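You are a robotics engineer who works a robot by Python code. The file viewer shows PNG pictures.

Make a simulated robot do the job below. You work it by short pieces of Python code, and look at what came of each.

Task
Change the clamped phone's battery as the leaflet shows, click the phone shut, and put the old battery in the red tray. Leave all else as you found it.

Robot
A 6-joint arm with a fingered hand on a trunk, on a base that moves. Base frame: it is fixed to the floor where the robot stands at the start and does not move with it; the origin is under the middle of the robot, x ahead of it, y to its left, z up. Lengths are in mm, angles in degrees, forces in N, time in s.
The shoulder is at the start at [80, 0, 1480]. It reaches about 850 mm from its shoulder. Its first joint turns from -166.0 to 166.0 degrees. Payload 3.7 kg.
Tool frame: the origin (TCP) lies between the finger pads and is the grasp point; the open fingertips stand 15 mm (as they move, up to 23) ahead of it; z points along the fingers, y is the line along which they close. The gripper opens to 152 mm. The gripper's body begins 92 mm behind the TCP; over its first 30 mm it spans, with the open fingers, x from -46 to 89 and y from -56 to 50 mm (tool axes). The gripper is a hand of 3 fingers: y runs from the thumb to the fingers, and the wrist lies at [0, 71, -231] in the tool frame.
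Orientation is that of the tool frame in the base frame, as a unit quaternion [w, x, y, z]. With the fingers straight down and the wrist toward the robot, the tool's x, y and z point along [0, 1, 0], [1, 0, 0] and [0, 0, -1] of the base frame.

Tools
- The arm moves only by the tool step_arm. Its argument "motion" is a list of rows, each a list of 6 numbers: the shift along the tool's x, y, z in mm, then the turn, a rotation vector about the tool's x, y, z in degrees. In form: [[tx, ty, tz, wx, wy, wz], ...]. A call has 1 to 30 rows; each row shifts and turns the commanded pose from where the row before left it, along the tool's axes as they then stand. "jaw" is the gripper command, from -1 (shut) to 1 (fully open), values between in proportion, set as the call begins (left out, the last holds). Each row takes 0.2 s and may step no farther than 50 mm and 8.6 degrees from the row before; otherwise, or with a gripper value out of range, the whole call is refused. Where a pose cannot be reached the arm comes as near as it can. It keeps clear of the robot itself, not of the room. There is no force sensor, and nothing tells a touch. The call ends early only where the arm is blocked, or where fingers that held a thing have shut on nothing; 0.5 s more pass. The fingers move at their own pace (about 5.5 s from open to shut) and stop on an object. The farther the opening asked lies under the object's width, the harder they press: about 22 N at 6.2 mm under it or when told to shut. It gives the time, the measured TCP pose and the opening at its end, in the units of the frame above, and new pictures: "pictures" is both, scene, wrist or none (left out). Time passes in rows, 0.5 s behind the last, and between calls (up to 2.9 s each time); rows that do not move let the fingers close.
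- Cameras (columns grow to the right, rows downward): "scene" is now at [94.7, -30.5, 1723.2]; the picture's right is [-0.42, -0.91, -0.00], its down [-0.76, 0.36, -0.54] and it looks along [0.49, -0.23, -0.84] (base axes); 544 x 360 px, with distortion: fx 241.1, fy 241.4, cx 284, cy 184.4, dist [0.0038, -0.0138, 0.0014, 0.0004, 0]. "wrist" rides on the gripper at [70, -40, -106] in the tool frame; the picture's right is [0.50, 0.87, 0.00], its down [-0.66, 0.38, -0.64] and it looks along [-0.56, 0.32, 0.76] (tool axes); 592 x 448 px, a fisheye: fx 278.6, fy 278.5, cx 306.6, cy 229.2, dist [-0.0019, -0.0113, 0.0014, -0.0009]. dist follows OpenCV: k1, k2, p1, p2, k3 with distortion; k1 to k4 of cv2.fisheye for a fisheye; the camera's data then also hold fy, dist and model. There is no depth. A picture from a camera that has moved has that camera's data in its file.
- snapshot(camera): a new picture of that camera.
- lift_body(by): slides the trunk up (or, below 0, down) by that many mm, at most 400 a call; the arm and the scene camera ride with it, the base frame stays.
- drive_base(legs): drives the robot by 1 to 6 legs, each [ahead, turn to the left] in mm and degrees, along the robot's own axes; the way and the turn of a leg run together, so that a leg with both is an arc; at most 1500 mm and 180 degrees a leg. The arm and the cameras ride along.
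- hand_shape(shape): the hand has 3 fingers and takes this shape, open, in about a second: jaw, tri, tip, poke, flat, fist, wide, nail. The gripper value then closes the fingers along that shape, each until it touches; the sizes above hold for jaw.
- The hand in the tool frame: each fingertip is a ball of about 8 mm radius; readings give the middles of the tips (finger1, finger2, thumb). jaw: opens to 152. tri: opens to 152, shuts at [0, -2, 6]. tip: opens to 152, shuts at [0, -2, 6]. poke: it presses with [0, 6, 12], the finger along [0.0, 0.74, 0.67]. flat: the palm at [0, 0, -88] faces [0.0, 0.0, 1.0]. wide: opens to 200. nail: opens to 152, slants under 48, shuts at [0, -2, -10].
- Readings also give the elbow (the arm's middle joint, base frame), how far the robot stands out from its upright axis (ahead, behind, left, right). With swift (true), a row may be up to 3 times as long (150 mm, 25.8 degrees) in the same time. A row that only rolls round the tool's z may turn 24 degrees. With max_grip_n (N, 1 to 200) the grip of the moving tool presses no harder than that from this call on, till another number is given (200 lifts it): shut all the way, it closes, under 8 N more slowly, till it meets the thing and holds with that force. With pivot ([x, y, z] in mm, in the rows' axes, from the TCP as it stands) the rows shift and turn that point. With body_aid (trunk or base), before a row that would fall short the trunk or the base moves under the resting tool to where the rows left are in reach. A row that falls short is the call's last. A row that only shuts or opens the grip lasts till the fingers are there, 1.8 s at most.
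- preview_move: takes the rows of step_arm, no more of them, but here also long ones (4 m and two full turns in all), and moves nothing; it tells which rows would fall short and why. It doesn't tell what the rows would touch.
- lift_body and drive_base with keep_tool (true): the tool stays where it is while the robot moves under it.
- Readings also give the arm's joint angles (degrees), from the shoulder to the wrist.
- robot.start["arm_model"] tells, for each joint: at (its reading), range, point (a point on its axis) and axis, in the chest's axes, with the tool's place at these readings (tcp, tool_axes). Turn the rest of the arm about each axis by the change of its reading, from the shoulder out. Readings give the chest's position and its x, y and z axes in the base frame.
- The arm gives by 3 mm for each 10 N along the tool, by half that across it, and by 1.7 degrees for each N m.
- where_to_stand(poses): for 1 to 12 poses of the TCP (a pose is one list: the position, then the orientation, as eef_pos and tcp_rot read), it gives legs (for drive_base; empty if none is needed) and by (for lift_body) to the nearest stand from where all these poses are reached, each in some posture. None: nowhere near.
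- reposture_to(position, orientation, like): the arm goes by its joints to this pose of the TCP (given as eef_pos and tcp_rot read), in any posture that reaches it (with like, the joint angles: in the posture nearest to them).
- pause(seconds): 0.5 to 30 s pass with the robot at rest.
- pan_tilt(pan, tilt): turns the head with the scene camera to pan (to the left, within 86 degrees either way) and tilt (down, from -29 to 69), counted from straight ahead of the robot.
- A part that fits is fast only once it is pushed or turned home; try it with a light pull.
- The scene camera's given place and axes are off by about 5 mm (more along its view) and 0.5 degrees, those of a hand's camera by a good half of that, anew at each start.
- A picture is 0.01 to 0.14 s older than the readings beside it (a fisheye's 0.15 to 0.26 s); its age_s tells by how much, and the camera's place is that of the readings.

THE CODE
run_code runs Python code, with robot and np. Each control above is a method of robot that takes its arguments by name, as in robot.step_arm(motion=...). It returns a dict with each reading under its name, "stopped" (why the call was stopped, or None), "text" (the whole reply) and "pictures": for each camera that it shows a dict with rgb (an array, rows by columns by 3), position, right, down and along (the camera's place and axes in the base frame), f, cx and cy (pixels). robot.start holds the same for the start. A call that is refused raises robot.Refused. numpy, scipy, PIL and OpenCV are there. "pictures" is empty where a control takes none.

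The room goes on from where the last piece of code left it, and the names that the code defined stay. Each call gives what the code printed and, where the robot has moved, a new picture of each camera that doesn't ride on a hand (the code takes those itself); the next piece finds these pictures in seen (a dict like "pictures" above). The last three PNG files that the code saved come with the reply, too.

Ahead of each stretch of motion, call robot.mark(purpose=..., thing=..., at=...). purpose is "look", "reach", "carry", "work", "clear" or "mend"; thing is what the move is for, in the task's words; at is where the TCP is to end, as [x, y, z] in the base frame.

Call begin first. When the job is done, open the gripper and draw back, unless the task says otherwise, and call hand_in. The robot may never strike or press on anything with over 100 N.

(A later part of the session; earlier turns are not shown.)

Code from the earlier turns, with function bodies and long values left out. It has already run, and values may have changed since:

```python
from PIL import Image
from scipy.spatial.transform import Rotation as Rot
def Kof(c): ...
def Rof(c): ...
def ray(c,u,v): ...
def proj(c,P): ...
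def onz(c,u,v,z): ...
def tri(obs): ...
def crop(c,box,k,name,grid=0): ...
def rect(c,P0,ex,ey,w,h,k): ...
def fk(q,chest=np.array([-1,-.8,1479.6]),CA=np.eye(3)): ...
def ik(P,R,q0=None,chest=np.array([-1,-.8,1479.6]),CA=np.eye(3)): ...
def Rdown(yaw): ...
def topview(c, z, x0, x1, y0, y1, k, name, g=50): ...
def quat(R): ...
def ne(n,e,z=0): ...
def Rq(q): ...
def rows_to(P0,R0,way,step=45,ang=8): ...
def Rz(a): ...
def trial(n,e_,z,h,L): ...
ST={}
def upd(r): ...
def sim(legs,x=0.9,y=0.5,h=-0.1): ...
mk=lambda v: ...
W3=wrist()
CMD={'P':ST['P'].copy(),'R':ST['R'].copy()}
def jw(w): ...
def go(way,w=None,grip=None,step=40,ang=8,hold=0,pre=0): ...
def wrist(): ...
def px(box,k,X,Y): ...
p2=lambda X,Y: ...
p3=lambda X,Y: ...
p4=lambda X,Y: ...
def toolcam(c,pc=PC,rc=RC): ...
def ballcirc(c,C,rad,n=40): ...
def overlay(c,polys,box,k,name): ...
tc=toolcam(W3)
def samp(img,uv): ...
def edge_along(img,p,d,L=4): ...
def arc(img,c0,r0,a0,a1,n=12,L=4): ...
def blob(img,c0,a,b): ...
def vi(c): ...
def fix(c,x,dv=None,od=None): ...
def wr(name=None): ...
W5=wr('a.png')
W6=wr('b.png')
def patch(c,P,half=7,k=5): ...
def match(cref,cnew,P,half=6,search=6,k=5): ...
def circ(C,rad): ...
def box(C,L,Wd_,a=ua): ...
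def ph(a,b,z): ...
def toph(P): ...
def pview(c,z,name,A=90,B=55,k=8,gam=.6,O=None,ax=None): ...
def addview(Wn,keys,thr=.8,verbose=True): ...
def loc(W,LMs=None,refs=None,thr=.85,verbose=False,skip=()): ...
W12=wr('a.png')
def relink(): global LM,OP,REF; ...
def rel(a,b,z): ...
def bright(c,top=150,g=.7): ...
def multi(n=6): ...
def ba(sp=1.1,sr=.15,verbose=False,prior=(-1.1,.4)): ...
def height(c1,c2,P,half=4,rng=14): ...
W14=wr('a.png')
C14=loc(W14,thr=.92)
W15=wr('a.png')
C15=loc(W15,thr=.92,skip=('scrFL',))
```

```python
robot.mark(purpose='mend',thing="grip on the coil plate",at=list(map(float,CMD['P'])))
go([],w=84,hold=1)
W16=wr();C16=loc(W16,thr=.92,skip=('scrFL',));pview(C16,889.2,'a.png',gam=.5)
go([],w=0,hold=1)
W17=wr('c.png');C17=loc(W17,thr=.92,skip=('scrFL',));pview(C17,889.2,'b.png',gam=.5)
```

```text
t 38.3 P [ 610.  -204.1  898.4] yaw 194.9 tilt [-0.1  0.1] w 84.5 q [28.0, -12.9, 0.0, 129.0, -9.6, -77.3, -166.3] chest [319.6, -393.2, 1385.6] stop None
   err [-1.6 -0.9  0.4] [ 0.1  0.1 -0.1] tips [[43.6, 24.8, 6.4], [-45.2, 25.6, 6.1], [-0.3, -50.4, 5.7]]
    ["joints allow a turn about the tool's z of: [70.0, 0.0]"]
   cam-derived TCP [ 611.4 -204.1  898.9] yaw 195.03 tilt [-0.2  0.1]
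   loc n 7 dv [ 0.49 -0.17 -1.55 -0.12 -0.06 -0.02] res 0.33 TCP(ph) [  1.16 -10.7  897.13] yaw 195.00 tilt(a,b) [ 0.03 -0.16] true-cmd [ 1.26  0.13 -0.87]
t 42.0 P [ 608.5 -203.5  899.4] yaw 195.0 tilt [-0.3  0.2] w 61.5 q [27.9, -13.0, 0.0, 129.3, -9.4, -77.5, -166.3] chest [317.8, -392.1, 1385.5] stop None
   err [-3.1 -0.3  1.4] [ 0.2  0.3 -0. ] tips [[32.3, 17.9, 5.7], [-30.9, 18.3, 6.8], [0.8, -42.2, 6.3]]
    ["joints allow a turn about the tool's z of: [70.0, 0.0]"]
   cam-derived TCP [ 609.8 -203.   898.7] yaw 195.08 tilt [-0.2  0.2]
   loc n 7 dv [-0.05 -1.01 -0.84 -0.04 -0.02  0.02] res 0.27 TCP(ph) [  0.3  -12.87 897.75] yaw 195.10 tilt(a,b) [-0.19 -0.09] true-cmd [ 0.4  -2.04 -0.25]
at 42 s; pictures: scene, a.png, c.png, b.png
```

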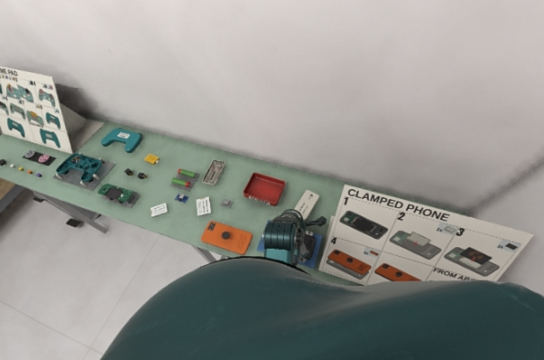

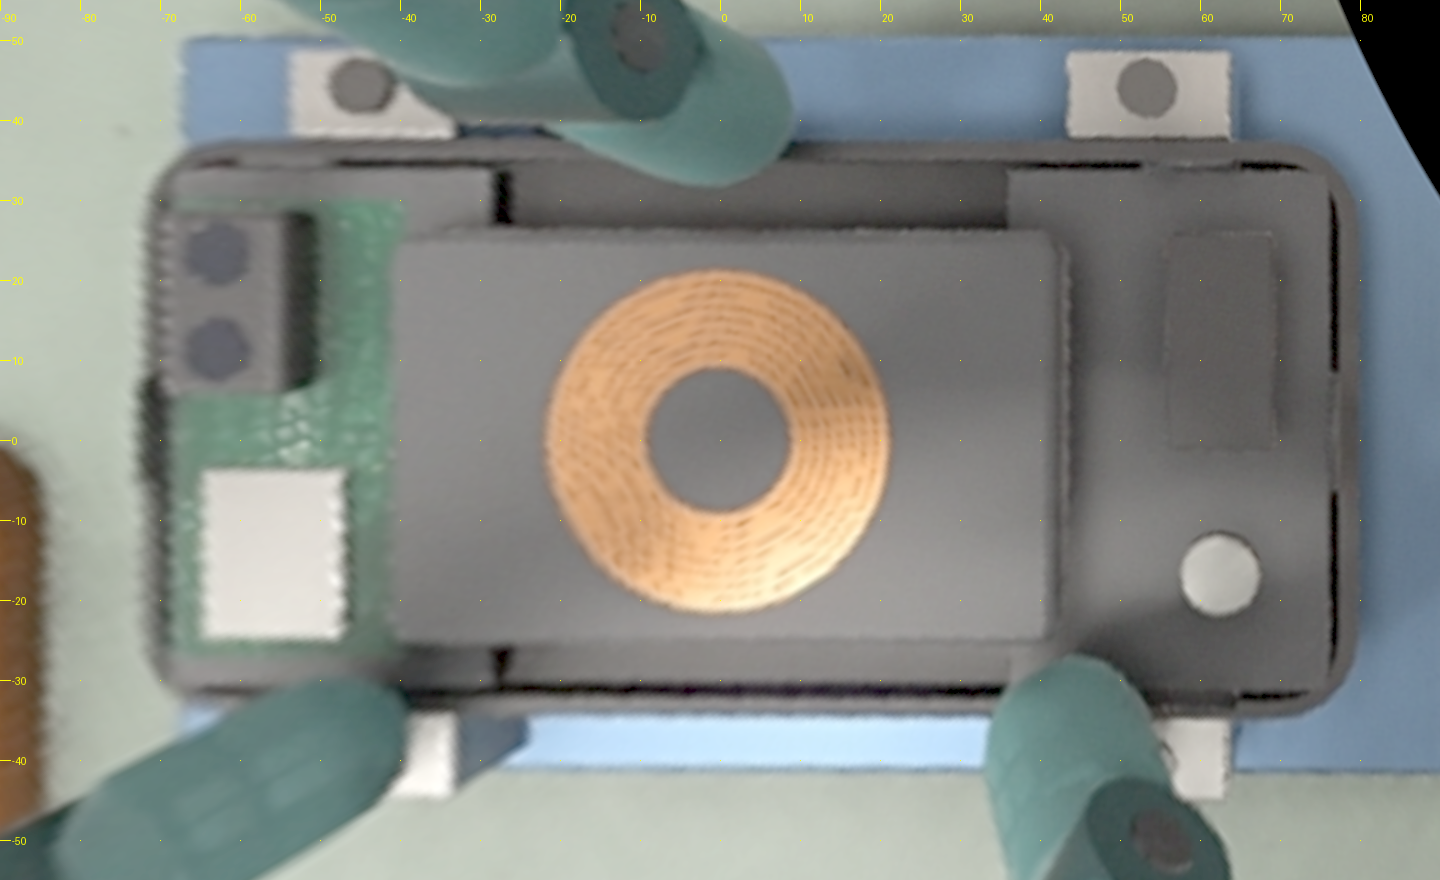

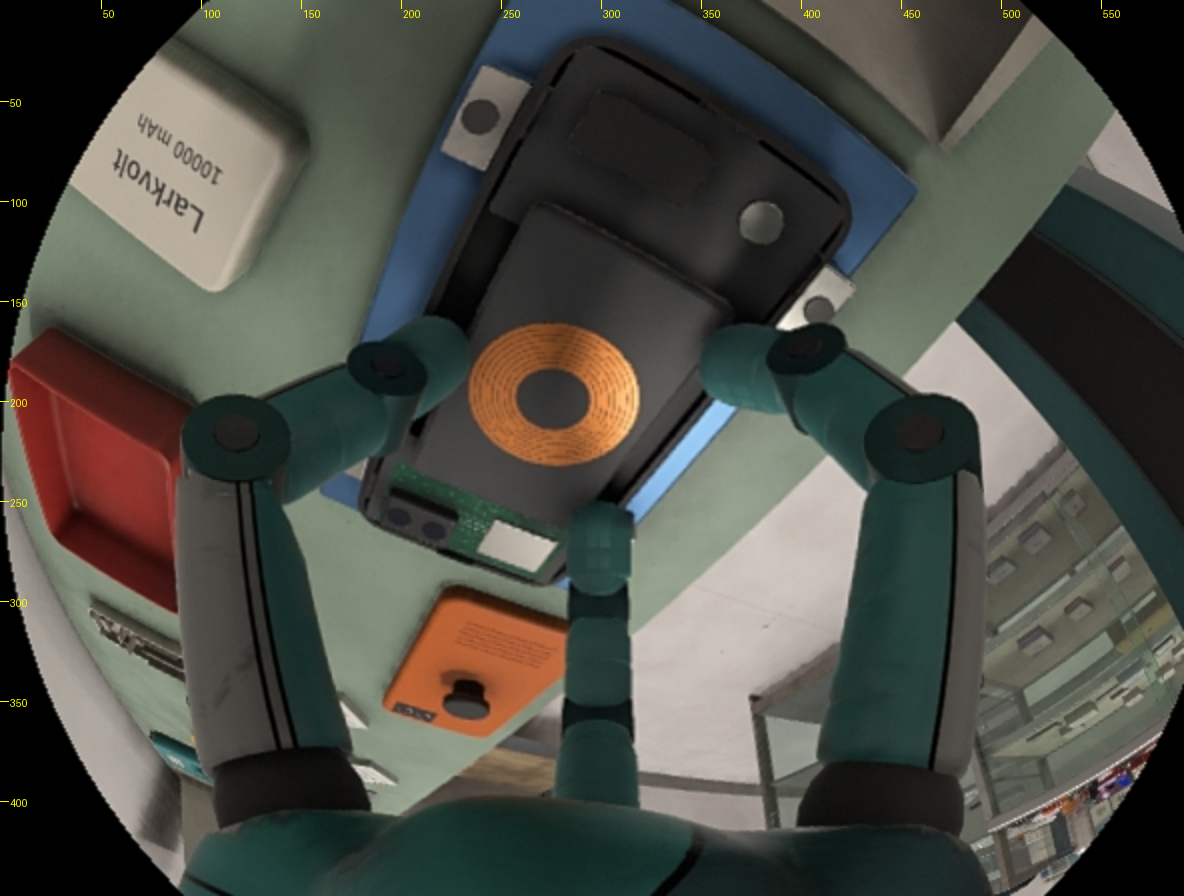

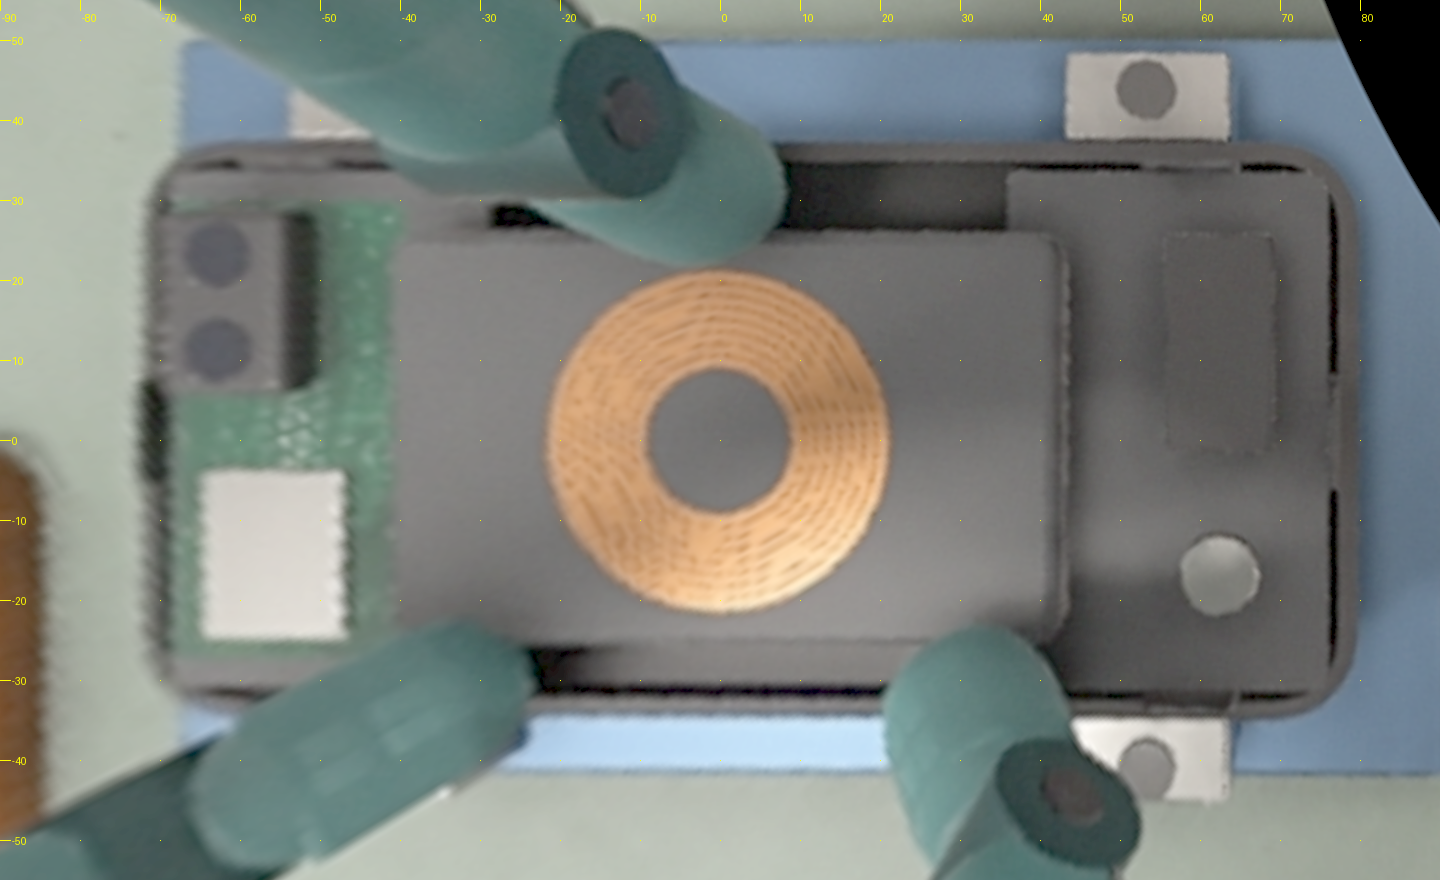

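```python
robot.mark(purpose='carry',thing="the coil plate, out of the phone",at=list(map(float,rel(0,0,25))))
go([(rel(0,0,9),195,1.5),(rel(0,0,25),195,6)])
W18=wr('a.png');C18=loc(W18,thr=.92,skip=('scrFL',));pview(C18,889.2+25,'b.png',gam=.5)
```

```text
t 44.1 P [ 609.1 -202.6  915.8] yaw 194.9 tilt [-0.1  0.2] w 36.6 q [27.8, -11.9, 0.0, 132.3, -9.5, -81.5, -166.8] chest [319.2, -392.9, 1385.9] stop stopped in row 8: the held thing left the tool; the commanded pose is now the measured one
   err [-2.5  0.6 -7.2] [ 0.2  0.1 -0.1] tips [[20.1, 12.6, 6.0], [-17.2, 9.9, 4.9], [0.2, -29.4, 5.8]]
    ["joints allow a turn about the tool's z of: [60.0, 0.0]", 'stopped in row 8: the held thing left the tool; the commanded pose is now the measured one']
   cam-derived TCP [ 610.9 -203.5  914.7] yaw 195.04 tilt [-0.1  0.1]
   loc n 9 dv [-0.24 -0.41  0.17  0.02 -0.01 -0.05] res 0.55 TCP(ph) [  0.24 -11.78 914.92] yaw 194.99 tilt(a,b) [-0.15 -0.09] true-cmd [ 0.35 -0.95 -8.08]
at 45 s; pictures: scene, a.png, b.png
```

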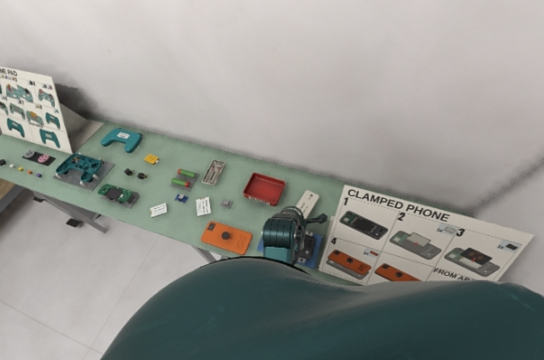

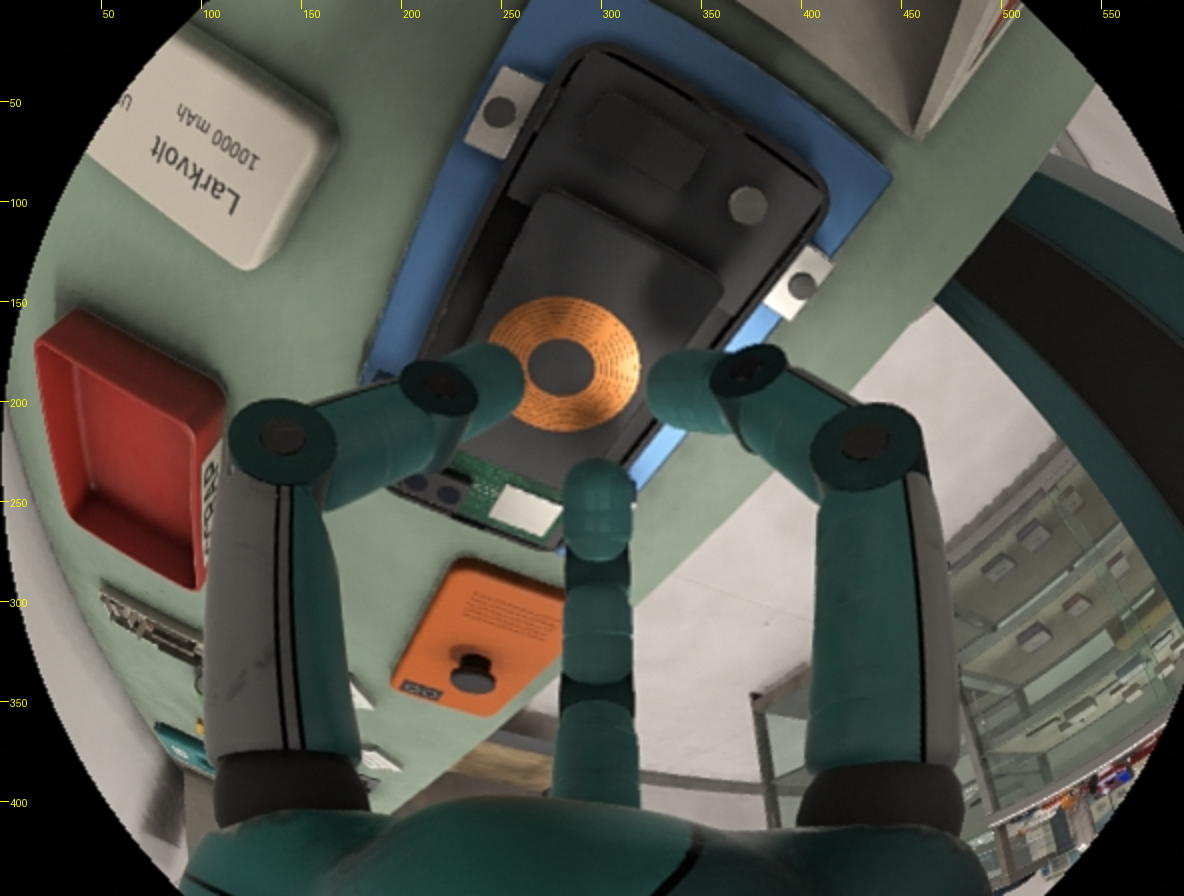

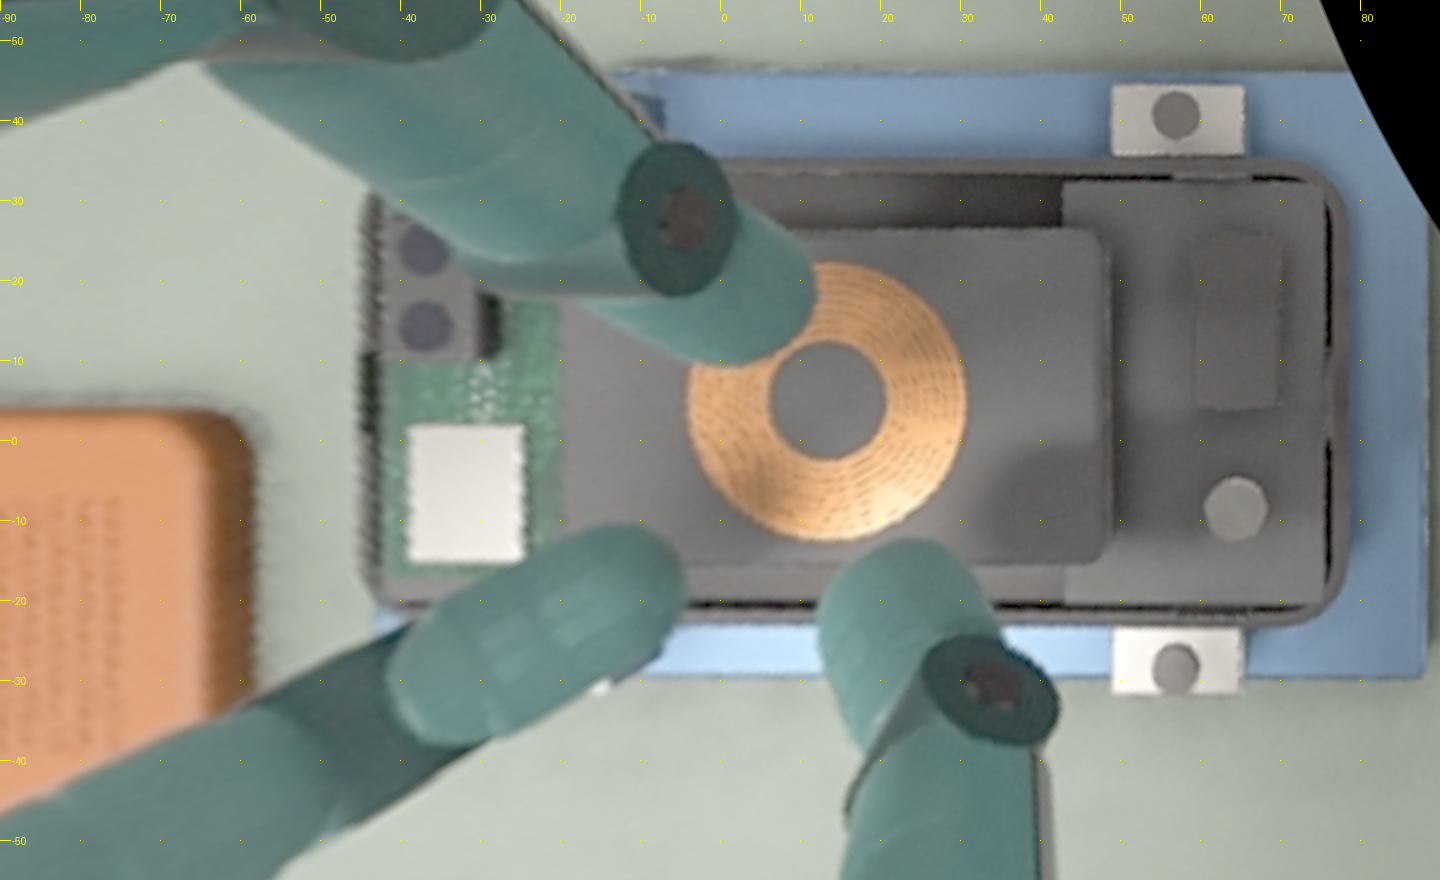

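```python
CMD['P']=C18['P'].copy();CMD['R']=Rdown(195)
def Rt(yaw,tilt):
    # finger 2's side raised by tilt
    d=np.radians(yaw-60);f=np.array([np.cos(d),np.sin(d),0]);ax=np.cross(f,[0,0,1.])
    return Rot.from_rotvec(ax*np.radians(tilt)).as_matrix()@Rdown(yaw)
def tipsw(P,R,w): 
    r_=w/2+8;return np.array(P)+(R@np.array([[.866*r_,.5*r_,6],[-.866*r_,.5*r_,6],[0,-r_,6]]).T).T
RB=Rt(165,3.2)
print([toph(t) for t in tipsw(ph(-13,0,896.8),RB,63)])
robot.mark(purpose='mend',thing="new grip on the coil plate",at=list(map(float,ph(-13,0,897))))
go([(ph(-13,0,910),RB)],w=63,ang=3)
W19=wr('a.png');C19=loc(W19,thr=.9,verbose=True)
def showtips(C): print('   tips(ph)',[toph(C['P']+C['R']@np.array(t)) for t in ST['r']['fingertips']])
showtips(C19);pview(C19,889.2,'b.png',gam=.5)
```

```text
[array([  6.4, -34.2, 889.7]), array([-52.8,  -0. , 893. ]), array([  6.4,  34.2, 889.7])]
t 47.7 P [ 617.9 -186.7  909.9] yaw 164.8 tilt [-1.2  3.1] w 60.9 q [20.8, -6.7, 0.0, 126.5, -27.7, -92.2, -134.9] chest [319.7, -393.0, 1385.9] stop None
   err [-0.8  1.3 -0.1] [ 0.   0.4 -0.2] tips [[34.9, 20.1, 7.1], [-34.0, 19.9, 5.3], [0.4, -38.0, 6.3]]
    ["joints allow a turn about the tool's z of: [40.0, -30.0]"]
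   cam-derived TCP [ 618.4 -187.   909.9] yaw 164.98 tilt [-1.3  3. ]
   loc n 9 dv [ 1.03 -1.14 -0.2   0.19 -0.14  0.67] res 1.79 TCP(ph) [-13.    -0.09 909.99] yaw 165.66 tilt(a,b) [-3.4  -0.35] true-cmd [-0.   -0.09 -0.01]
[('scrFL', 0.91), ('scrFR', 0.93), ('scrNL', 0.91), ('scrNR', 0.97), ('shield', 0.99), ('shield2', 0.98), ('motor', 0.97), ('blkNR', 0.93), ('cornFR', 0.97)] [ 0.07  3.12 -0.28  0.53 -0.24 -0.54 -0.9  -0.94  0.26  0.08  0.74  0.69
  0.61 -0.69 -2.1   1.96  5.77 -1.51]
   tips(ph) [array([  7.1, -34.8, 901.9]), array([-52.6,  -0.8, 907. ]), array([  5.6,  32.8, 902.4])]
at 48 s; pictures: scene, a.png, b.png
```

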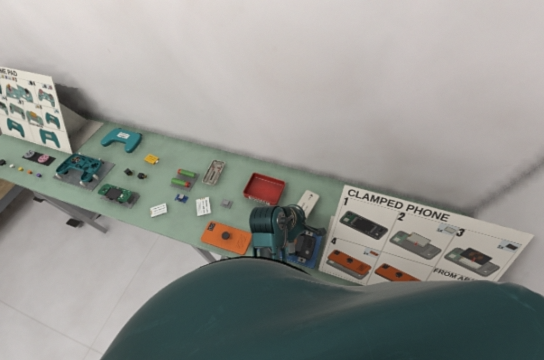

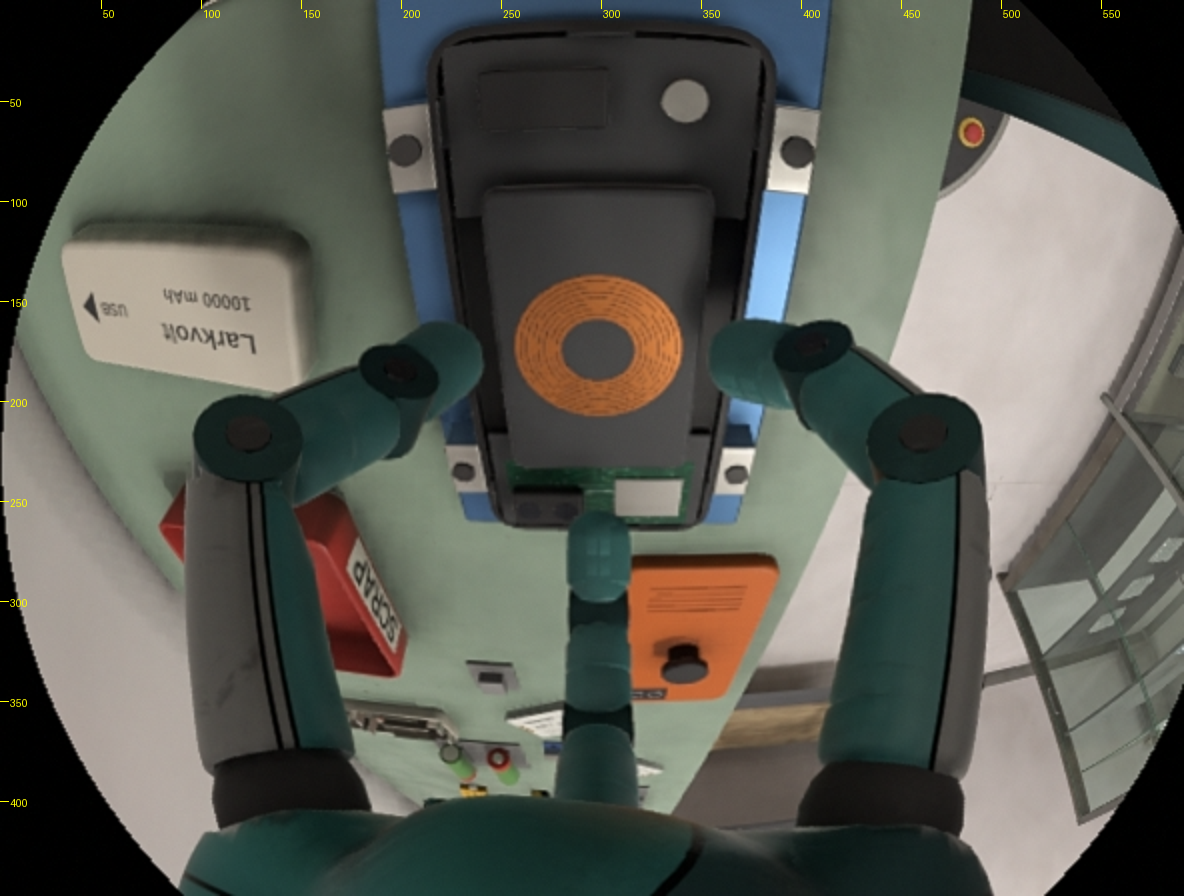

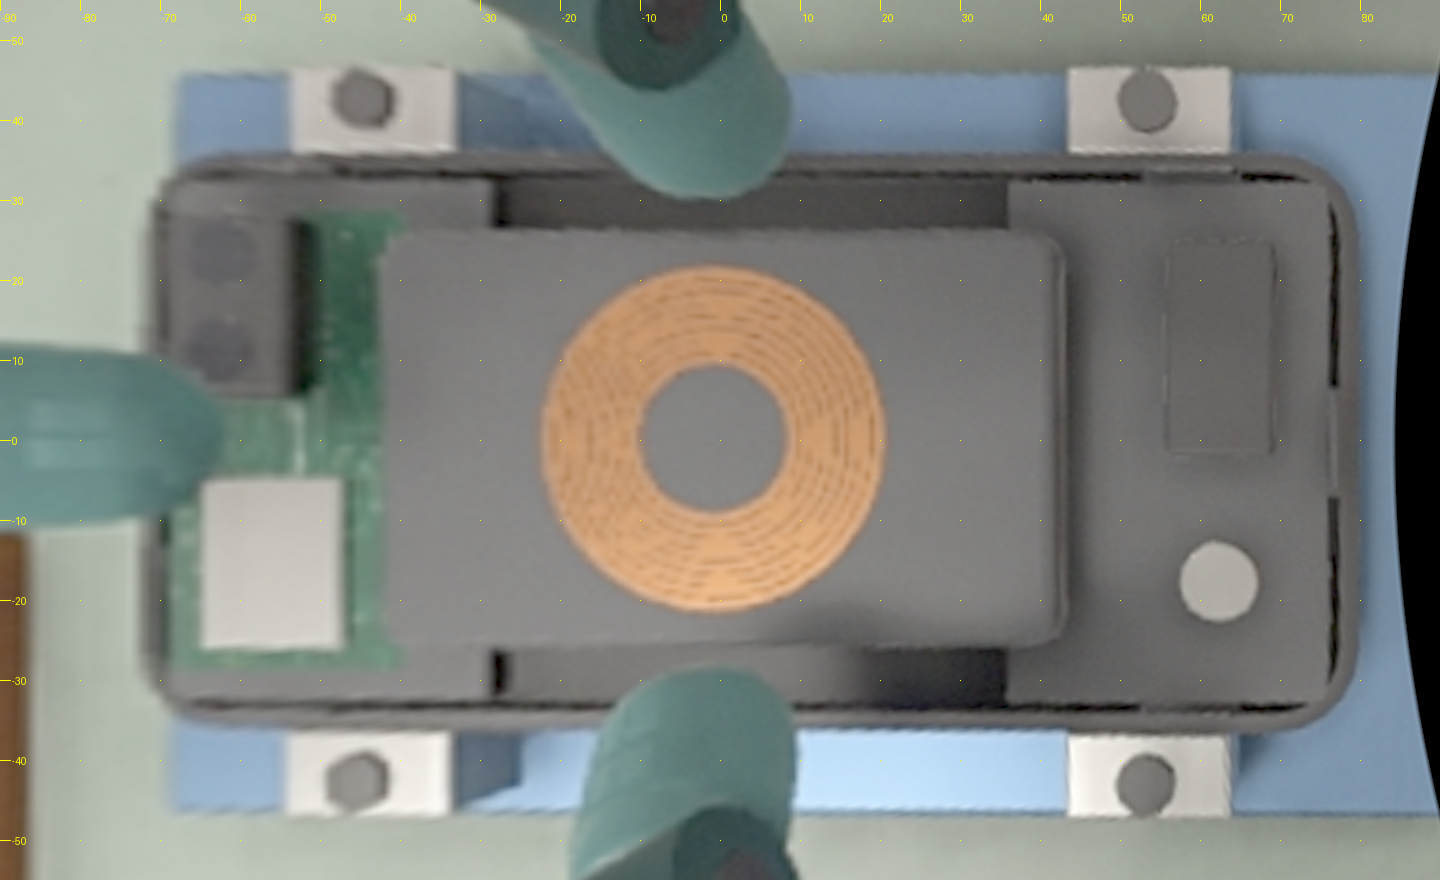

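```python
addview(W19,['scrFR','scrFL','scrNL','scrNR','shield','shield2','motor','cornFR'],verbose=False)
CAL,CS,PT=ba();relink();tcf=fix(tc,CAL);REF=[CS[9],CS[-1]]
C19=loc(W19,refs=[CS[8],CS[9]],thr=.9)
go([(rel(0,0,-14.5),RB,4)])
W20=wr('a.png');C20=loc(W20,thr=.92,verbose=True);showtips(C20);pview(C20,889.2,'b.png',gam=.5)
```

```text
cal [ 2.94 -2.02 -0.41  0.05  0.36 -0.    7.73 -1.73 -1.35 -0.17] 
sd [0.39 0.78 0.47 0.18 0.16 0.11 0.37 1.94 1.39 0.33] rms 0.5894314008325056 cam [  73.03  -38.36 -105.  ]
OP [ 621.9 -200.3  881.7]
   loc n 8 dv [ 0.96 -0.82 -0.26  0.13 -0.07  0.64] res 0.9 TCP(ph) [-13.03  -0.05 909.86] yaw 165.63 tilt(a,b) [-3.36 -0.43] true-cmd [-0.26 -0.18 -0.14]
t 49.0 P [ 618.9 -186.7  897.6] yaw 164.9 tilt [-0.7  3.2] w 61.9 q [20.6, -7.4, 0.0, 124.5, -28.0, -89.4, -133.4] chest [318.0, -393.0, 1386.3] stop None
   err [0.2 1.3 2.1] [ 0.1 -0.1 -0.1] tips [[33.5, 19.2, 5.2], [-33.0, 19.2, 6.3], [0.4, -38.0, 6.3]]
    ["joints allow a turn about the tool's z of: [40.0, -30.0]"]
   cam-derived TCP [ 619.4 -186.9  898.8] yaw 164.95 tilt [-0.7  3. ]
   loc n 8 dv [-0.15 -0.94 -0.66 -0.04  0.15 -0.06] res 0.6 TCP(ph) [-12.82   0.46 898.12] yaw 164.89 tilt(a,b) [-3.08 -0.03] true-cmd [-0.04  0.34  2.62]
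[('scrFL', 0.99), ('scrFR', 0.99), ('scrNL', 0.99), ('scrNR', 0.97), ('shield', 0.98), ('motor', 0.98), ('blkNR', 0.98), ('cornFR', 0.98)] [ 0.12 -0.91  0.09 -0.29 -0.04  0.56  0.29 -0.41  0.01  0.47 -1.52  1.14
  0.36 -0.35  0.38 -0.17]
   tips(ph) [array([  6.2, -33. , 891.9]), array([-51.3,   0.4, 893.9]), array([  6.3,  33.1, 890.8])]
at 49 s; pictures: scene, a.png, b.png
```

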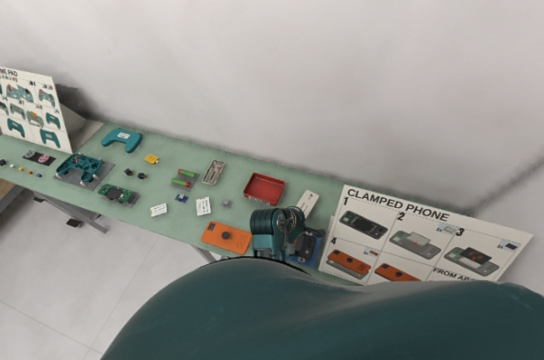

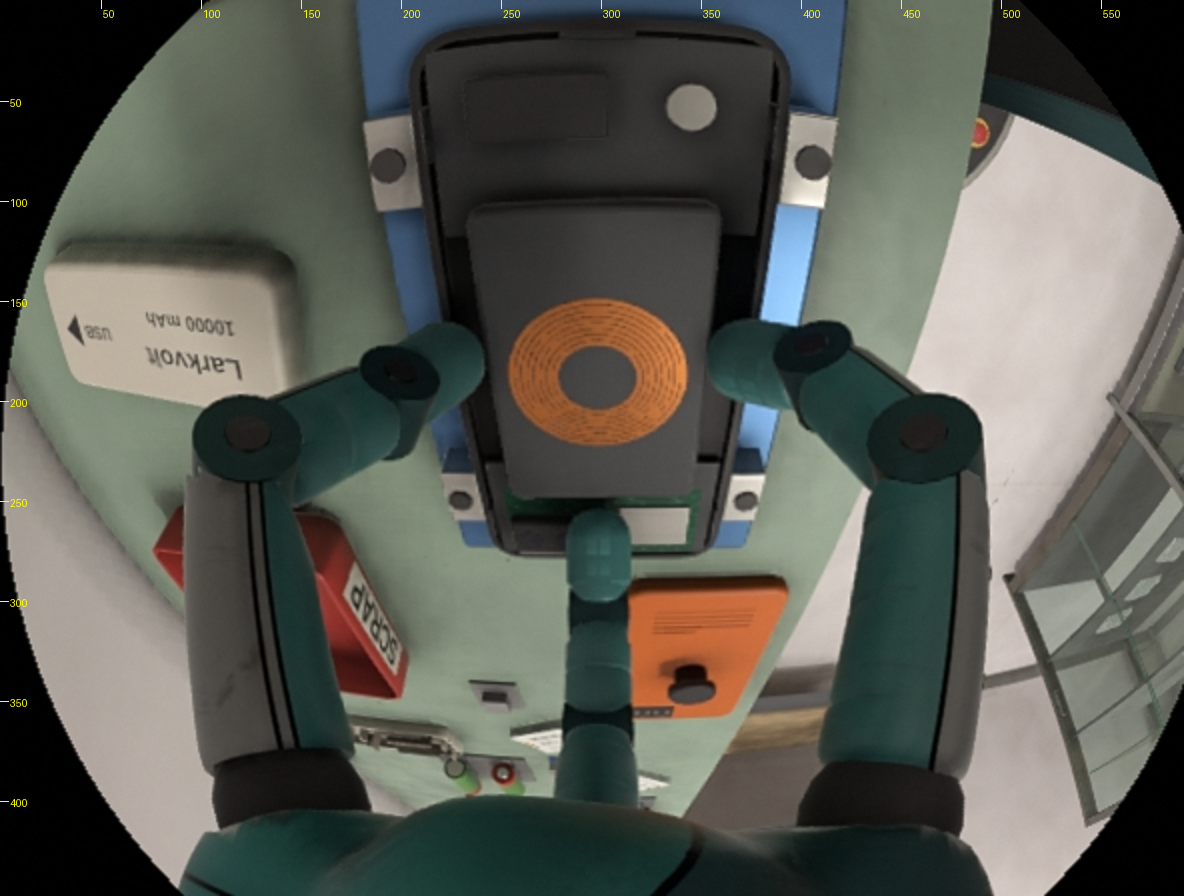

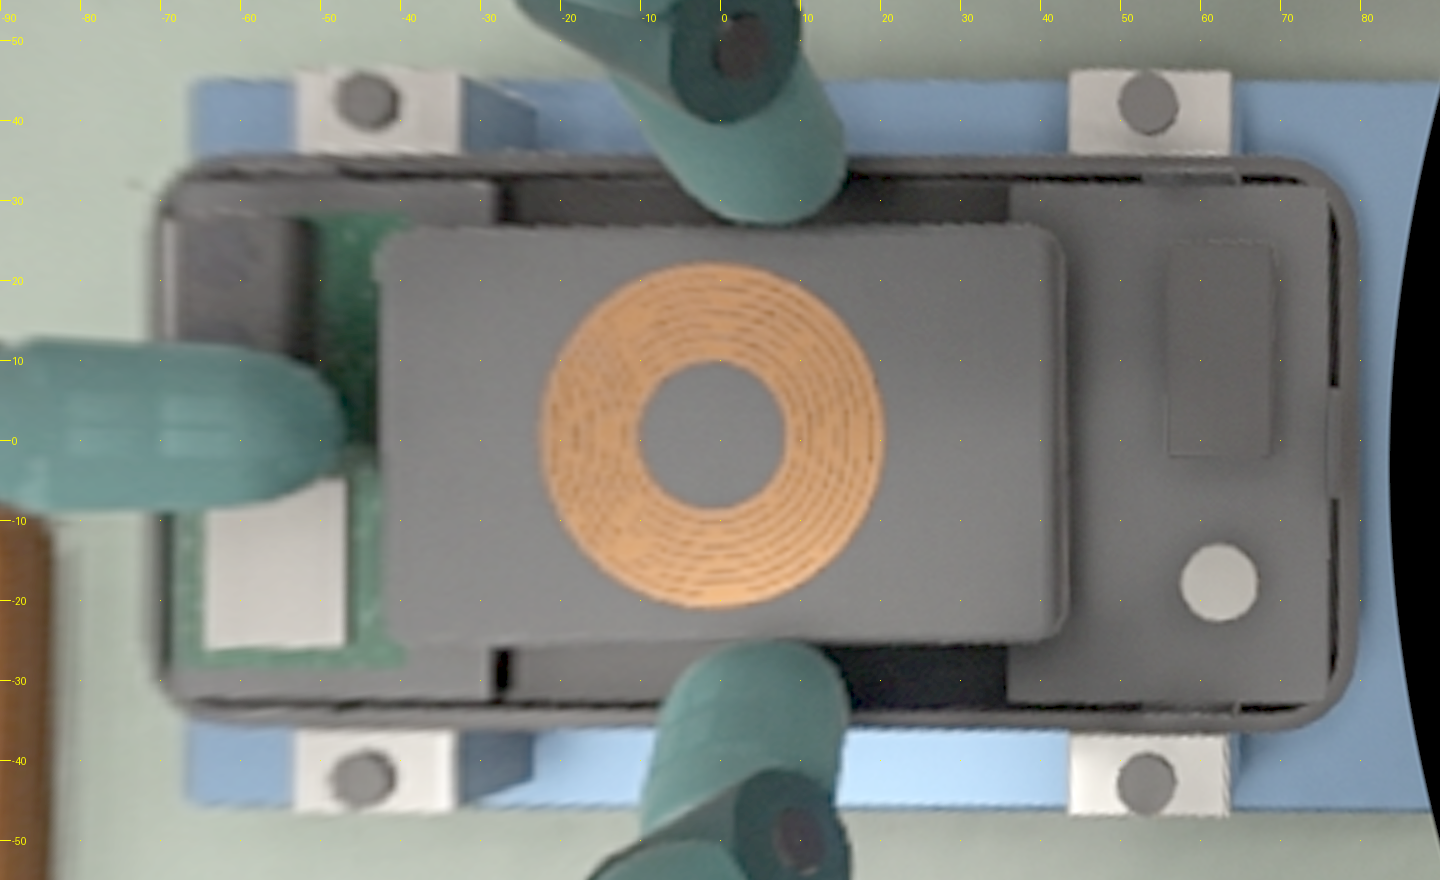

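```python
go([(rel(0,0,-2),RB,1)],w=52,grip=200,hold=2)
W21=wr('a.png');C21=loc(W21,thr=.92);showtips(C21);pview(C21,889.2,'b.png',gam=.5)
```

```text
t 50.3 P [ 617.3 -187.3  897.6] yaw 165.0 tilt [-0.8  3.1] w 56.5 q [20.7, -7.5, 0.0, 124.4, -27.8, -89.2, -133.5] chest [317.7, -392.5, 1386.1] stop None
   err [-1.4  0.7  4.1] [ 0. -0. -0.] tips [[31.5, 18.0, 4.5], [-26.1, 15.5, 3.2], [0.3, -34.6, 4.9]]
    ["joints allow a turn about the tool's z of: [40.0, -30.0]"]
   cam-derived TCP [ 619.3 -187.4  896.9] yaw 165.07 tilt [-0.8  3.1]
   loc n 8 dv [-0.88  0.04  0.34 -0.1   0.13 -0.09] res 0.63 TCP(ph) [-13.36  -0.08 897.09] yaw 164.97 tilt(a,b) [-3.13 -0.14] true-cmd [-0.58 -0.21  3.59]
   tips(ph) [array([  4.6, -31.4, 891.7]), array([-43.8,  -0.4, 895.6]), array([  3.9,  29.7, 891.2])]
at 50 s; pictures: scene, a.png, b.png
```

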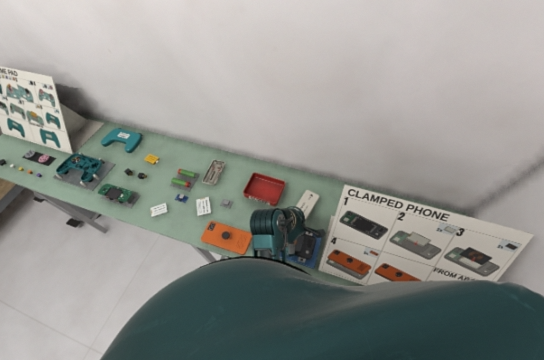

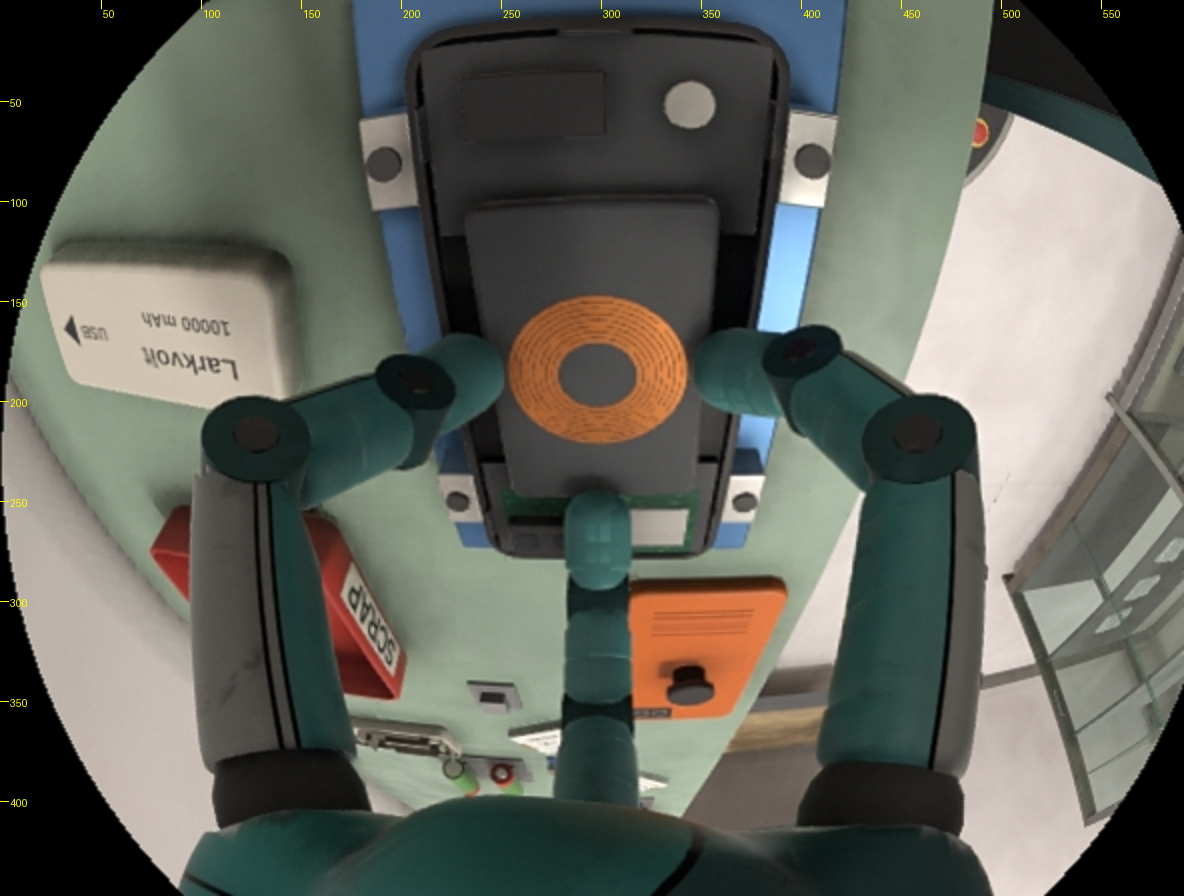

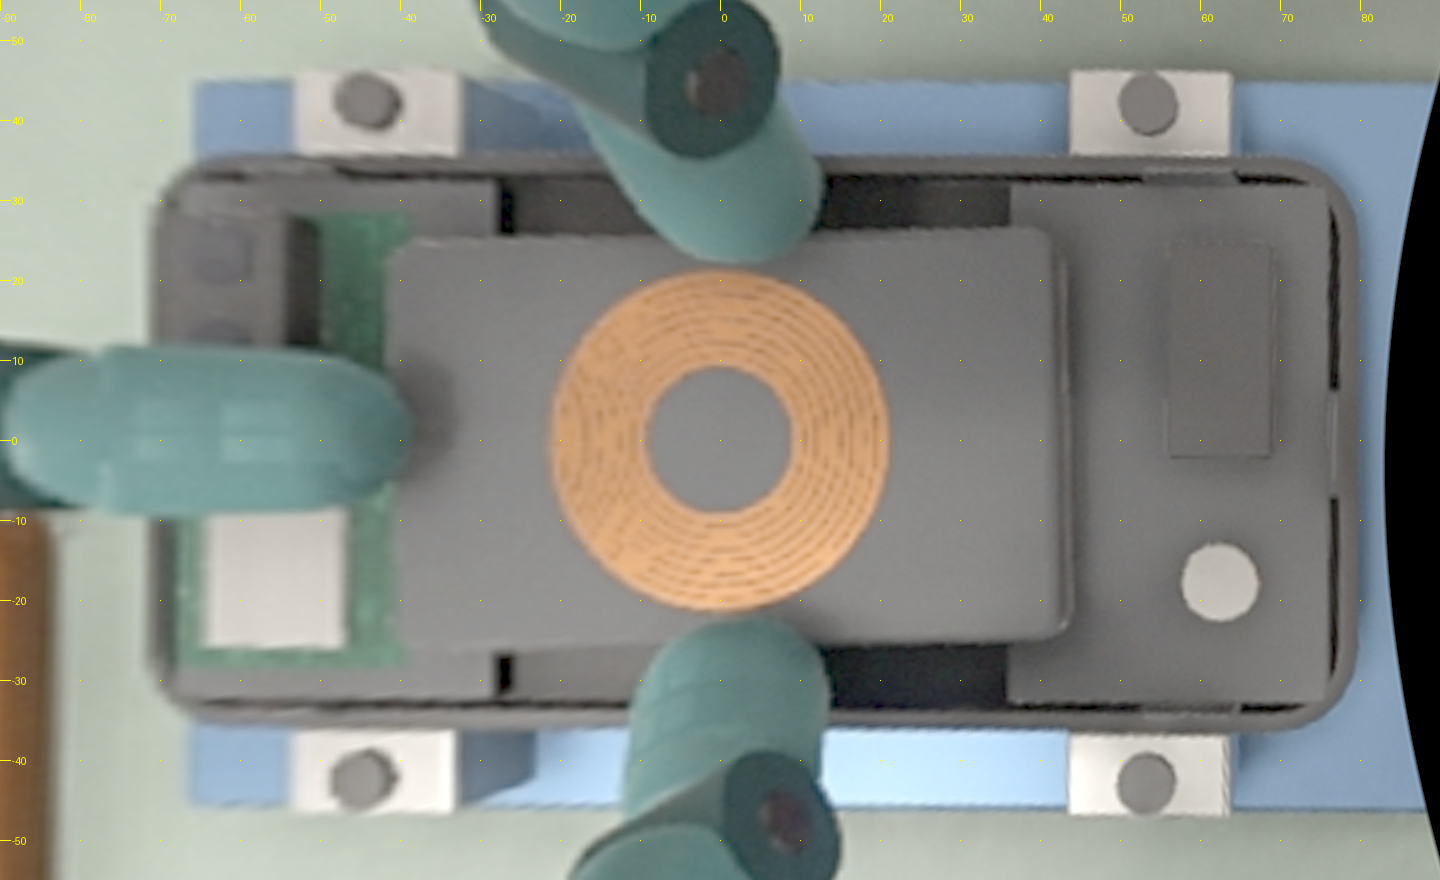

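```python
robot.mark(purpose='carry',thing="the coil plate, out of the phone",at=list(map(float,rel(0,0,25))))
go([(rel(0,0,10),RB,1.7)])
W22=wr('a.png');C22=loc(W22,thr=.92);showtips(C22);pview(C22,889.2+C22['P'][2]-C21['P'][2],'b.png',gam=.5)
```

```text
t 52.0 P [ 617.5 -187.2  903.7] yaw 164.7 tilt [-1.3  3.2] w 49.2 q [20.9, -7.0, 0.0, 125.5, -27.6, -91.0, -134.3] chest [320.0, -393.1, 1385.9] stop None
   err [-1.2  0.8  0.2] [ 0.1  0.5 -0.4] tips [[28.8, 17.1, 6.1], [-24.4, 14.8, 5.6], [0.4, -30.5, 4.9]]
    ["joints allow a turn about the tool's z of: [40.0, -30.0]"]
   cam-derived TCP [ 618.8 -186.5  903.5] yaw 164.94 tilt [-1.2  3.1]
   loc n 8 dv [-0.59 -1.36 -1.2  -0.16  0.09 -0.09] res 0.55 TCP(ph) [-12.78  -0.43 902.06] yaw 164.84 tilt(a,b) [-3.21 -0.44] true-cmd [-0.   -0.56 -1.44]
   tips(ph) [array([  3.2, -29.8, 895.3]), array([-41.6,  -1. , 898.1]), array([  2.6,  25.7, 896.1])]
at 52 s; pictures: scene, a.png, b.png
```

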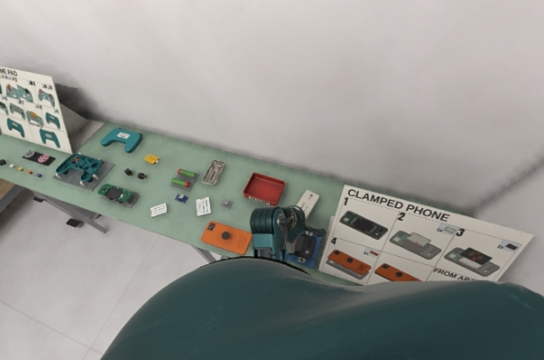

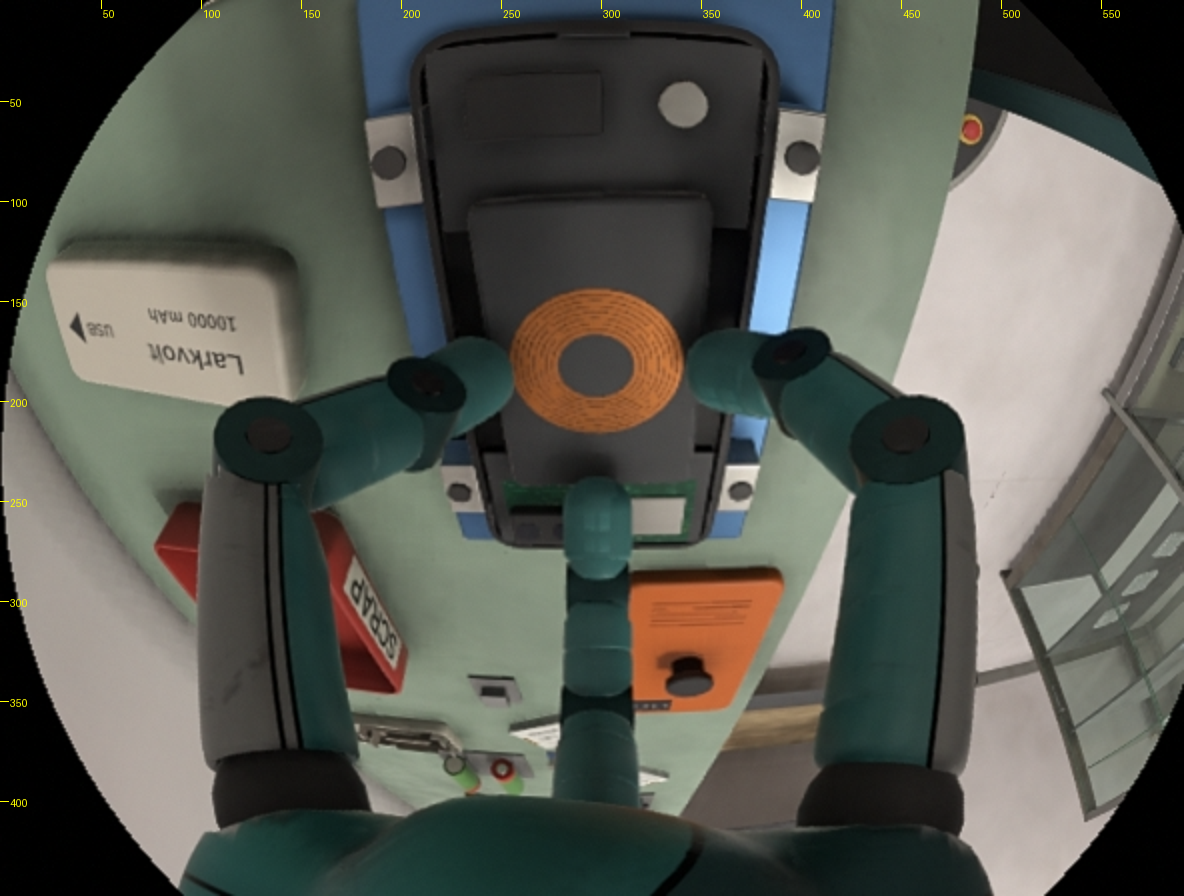

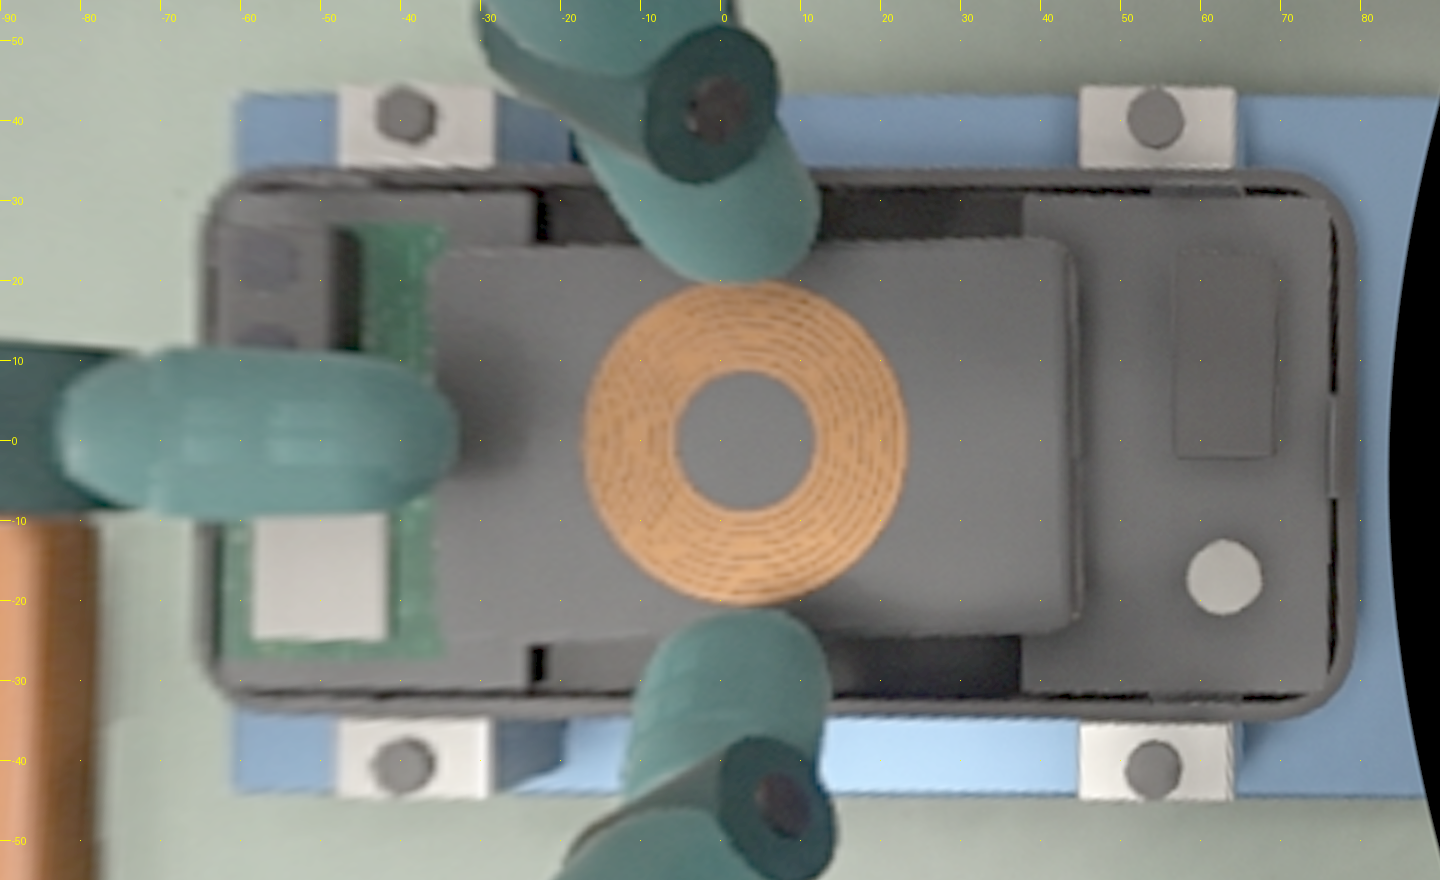

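```python
def on_thumb(u,v,x):
    o,d=ray(tcf,u,v);return o+d*(x-o[0])/d[0]
for nm,Wn,c1,c2,tip in (('152',W3,(123.5,152.9),(103.8,216.4),-84),('86',W12,(177.3,177.3),(105,216.5),-51),('62',W20,(199.5,185),(124,216.5),-38),('52sq',W21,(208,190),(128.5,217),-34.6),('46',W5,(216,192),(138.5,218),-31.3),('knob',W6,(236,199.5),(158,221),-19.5)):
    print(nm,tip,[on_thumb(*c,x) for c in (c1,c2) for x in (9,11)])
im=[]
for Wn in (W20,W21,W22):
    crop(bright(Wn),(160,140,440,310),5,'a.png',20);im.append(np.array(Image.open('a.png'))[:450])
Image.fromarray(np.vstack(im)).save('a.png')
pview(C22,889.2,'b.png',gam=.4,A=60,B=45,k=12)
```

```text
152 -84 [array([  9. , -81.5, -19.5]), array([ 11. , -80.1, -22.1]), array([  9. , -69.6, -51.8]), array([ 11. , -68.7, -53.4])]
86 -51 [array([  9. , -56.6, -19.8]), array([ 11. , -56. , -22.4]), array([  9. , -69.3, -51.6]), array([ 11. , -68.3, -53.3])]
62 -38 [array([  9. , -47.5, -18.6]), array([ 11. , -47.2, -21.3]), array([  9. , -64. , -48.4]), array([ 11. , -63.2, -50.1])]
52sq -34.6 [array([  9. , -43.7, -19.3]), array([ 11. , -43.5, -22. ]), array([  9. , -62.7, -47.8]), array([ 11. , -61.9, -49.6])]
46 -31.3 [array([  9. , -40.6, -18.4]), array([ 11. , -40.5, -21.1]), array([  9. , -59.7, -46.4]), array([ 11. , -59. , -48.3])]
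knob -19.5 [array([  9. , -32.3, -17.6]), array([ 11. , -32.5, -20.4]), array([  9. , -53.7, -44.2]), array([ 11. , -53.2, -46.1])]
at 52 s; pictures: a.png, b.png
```

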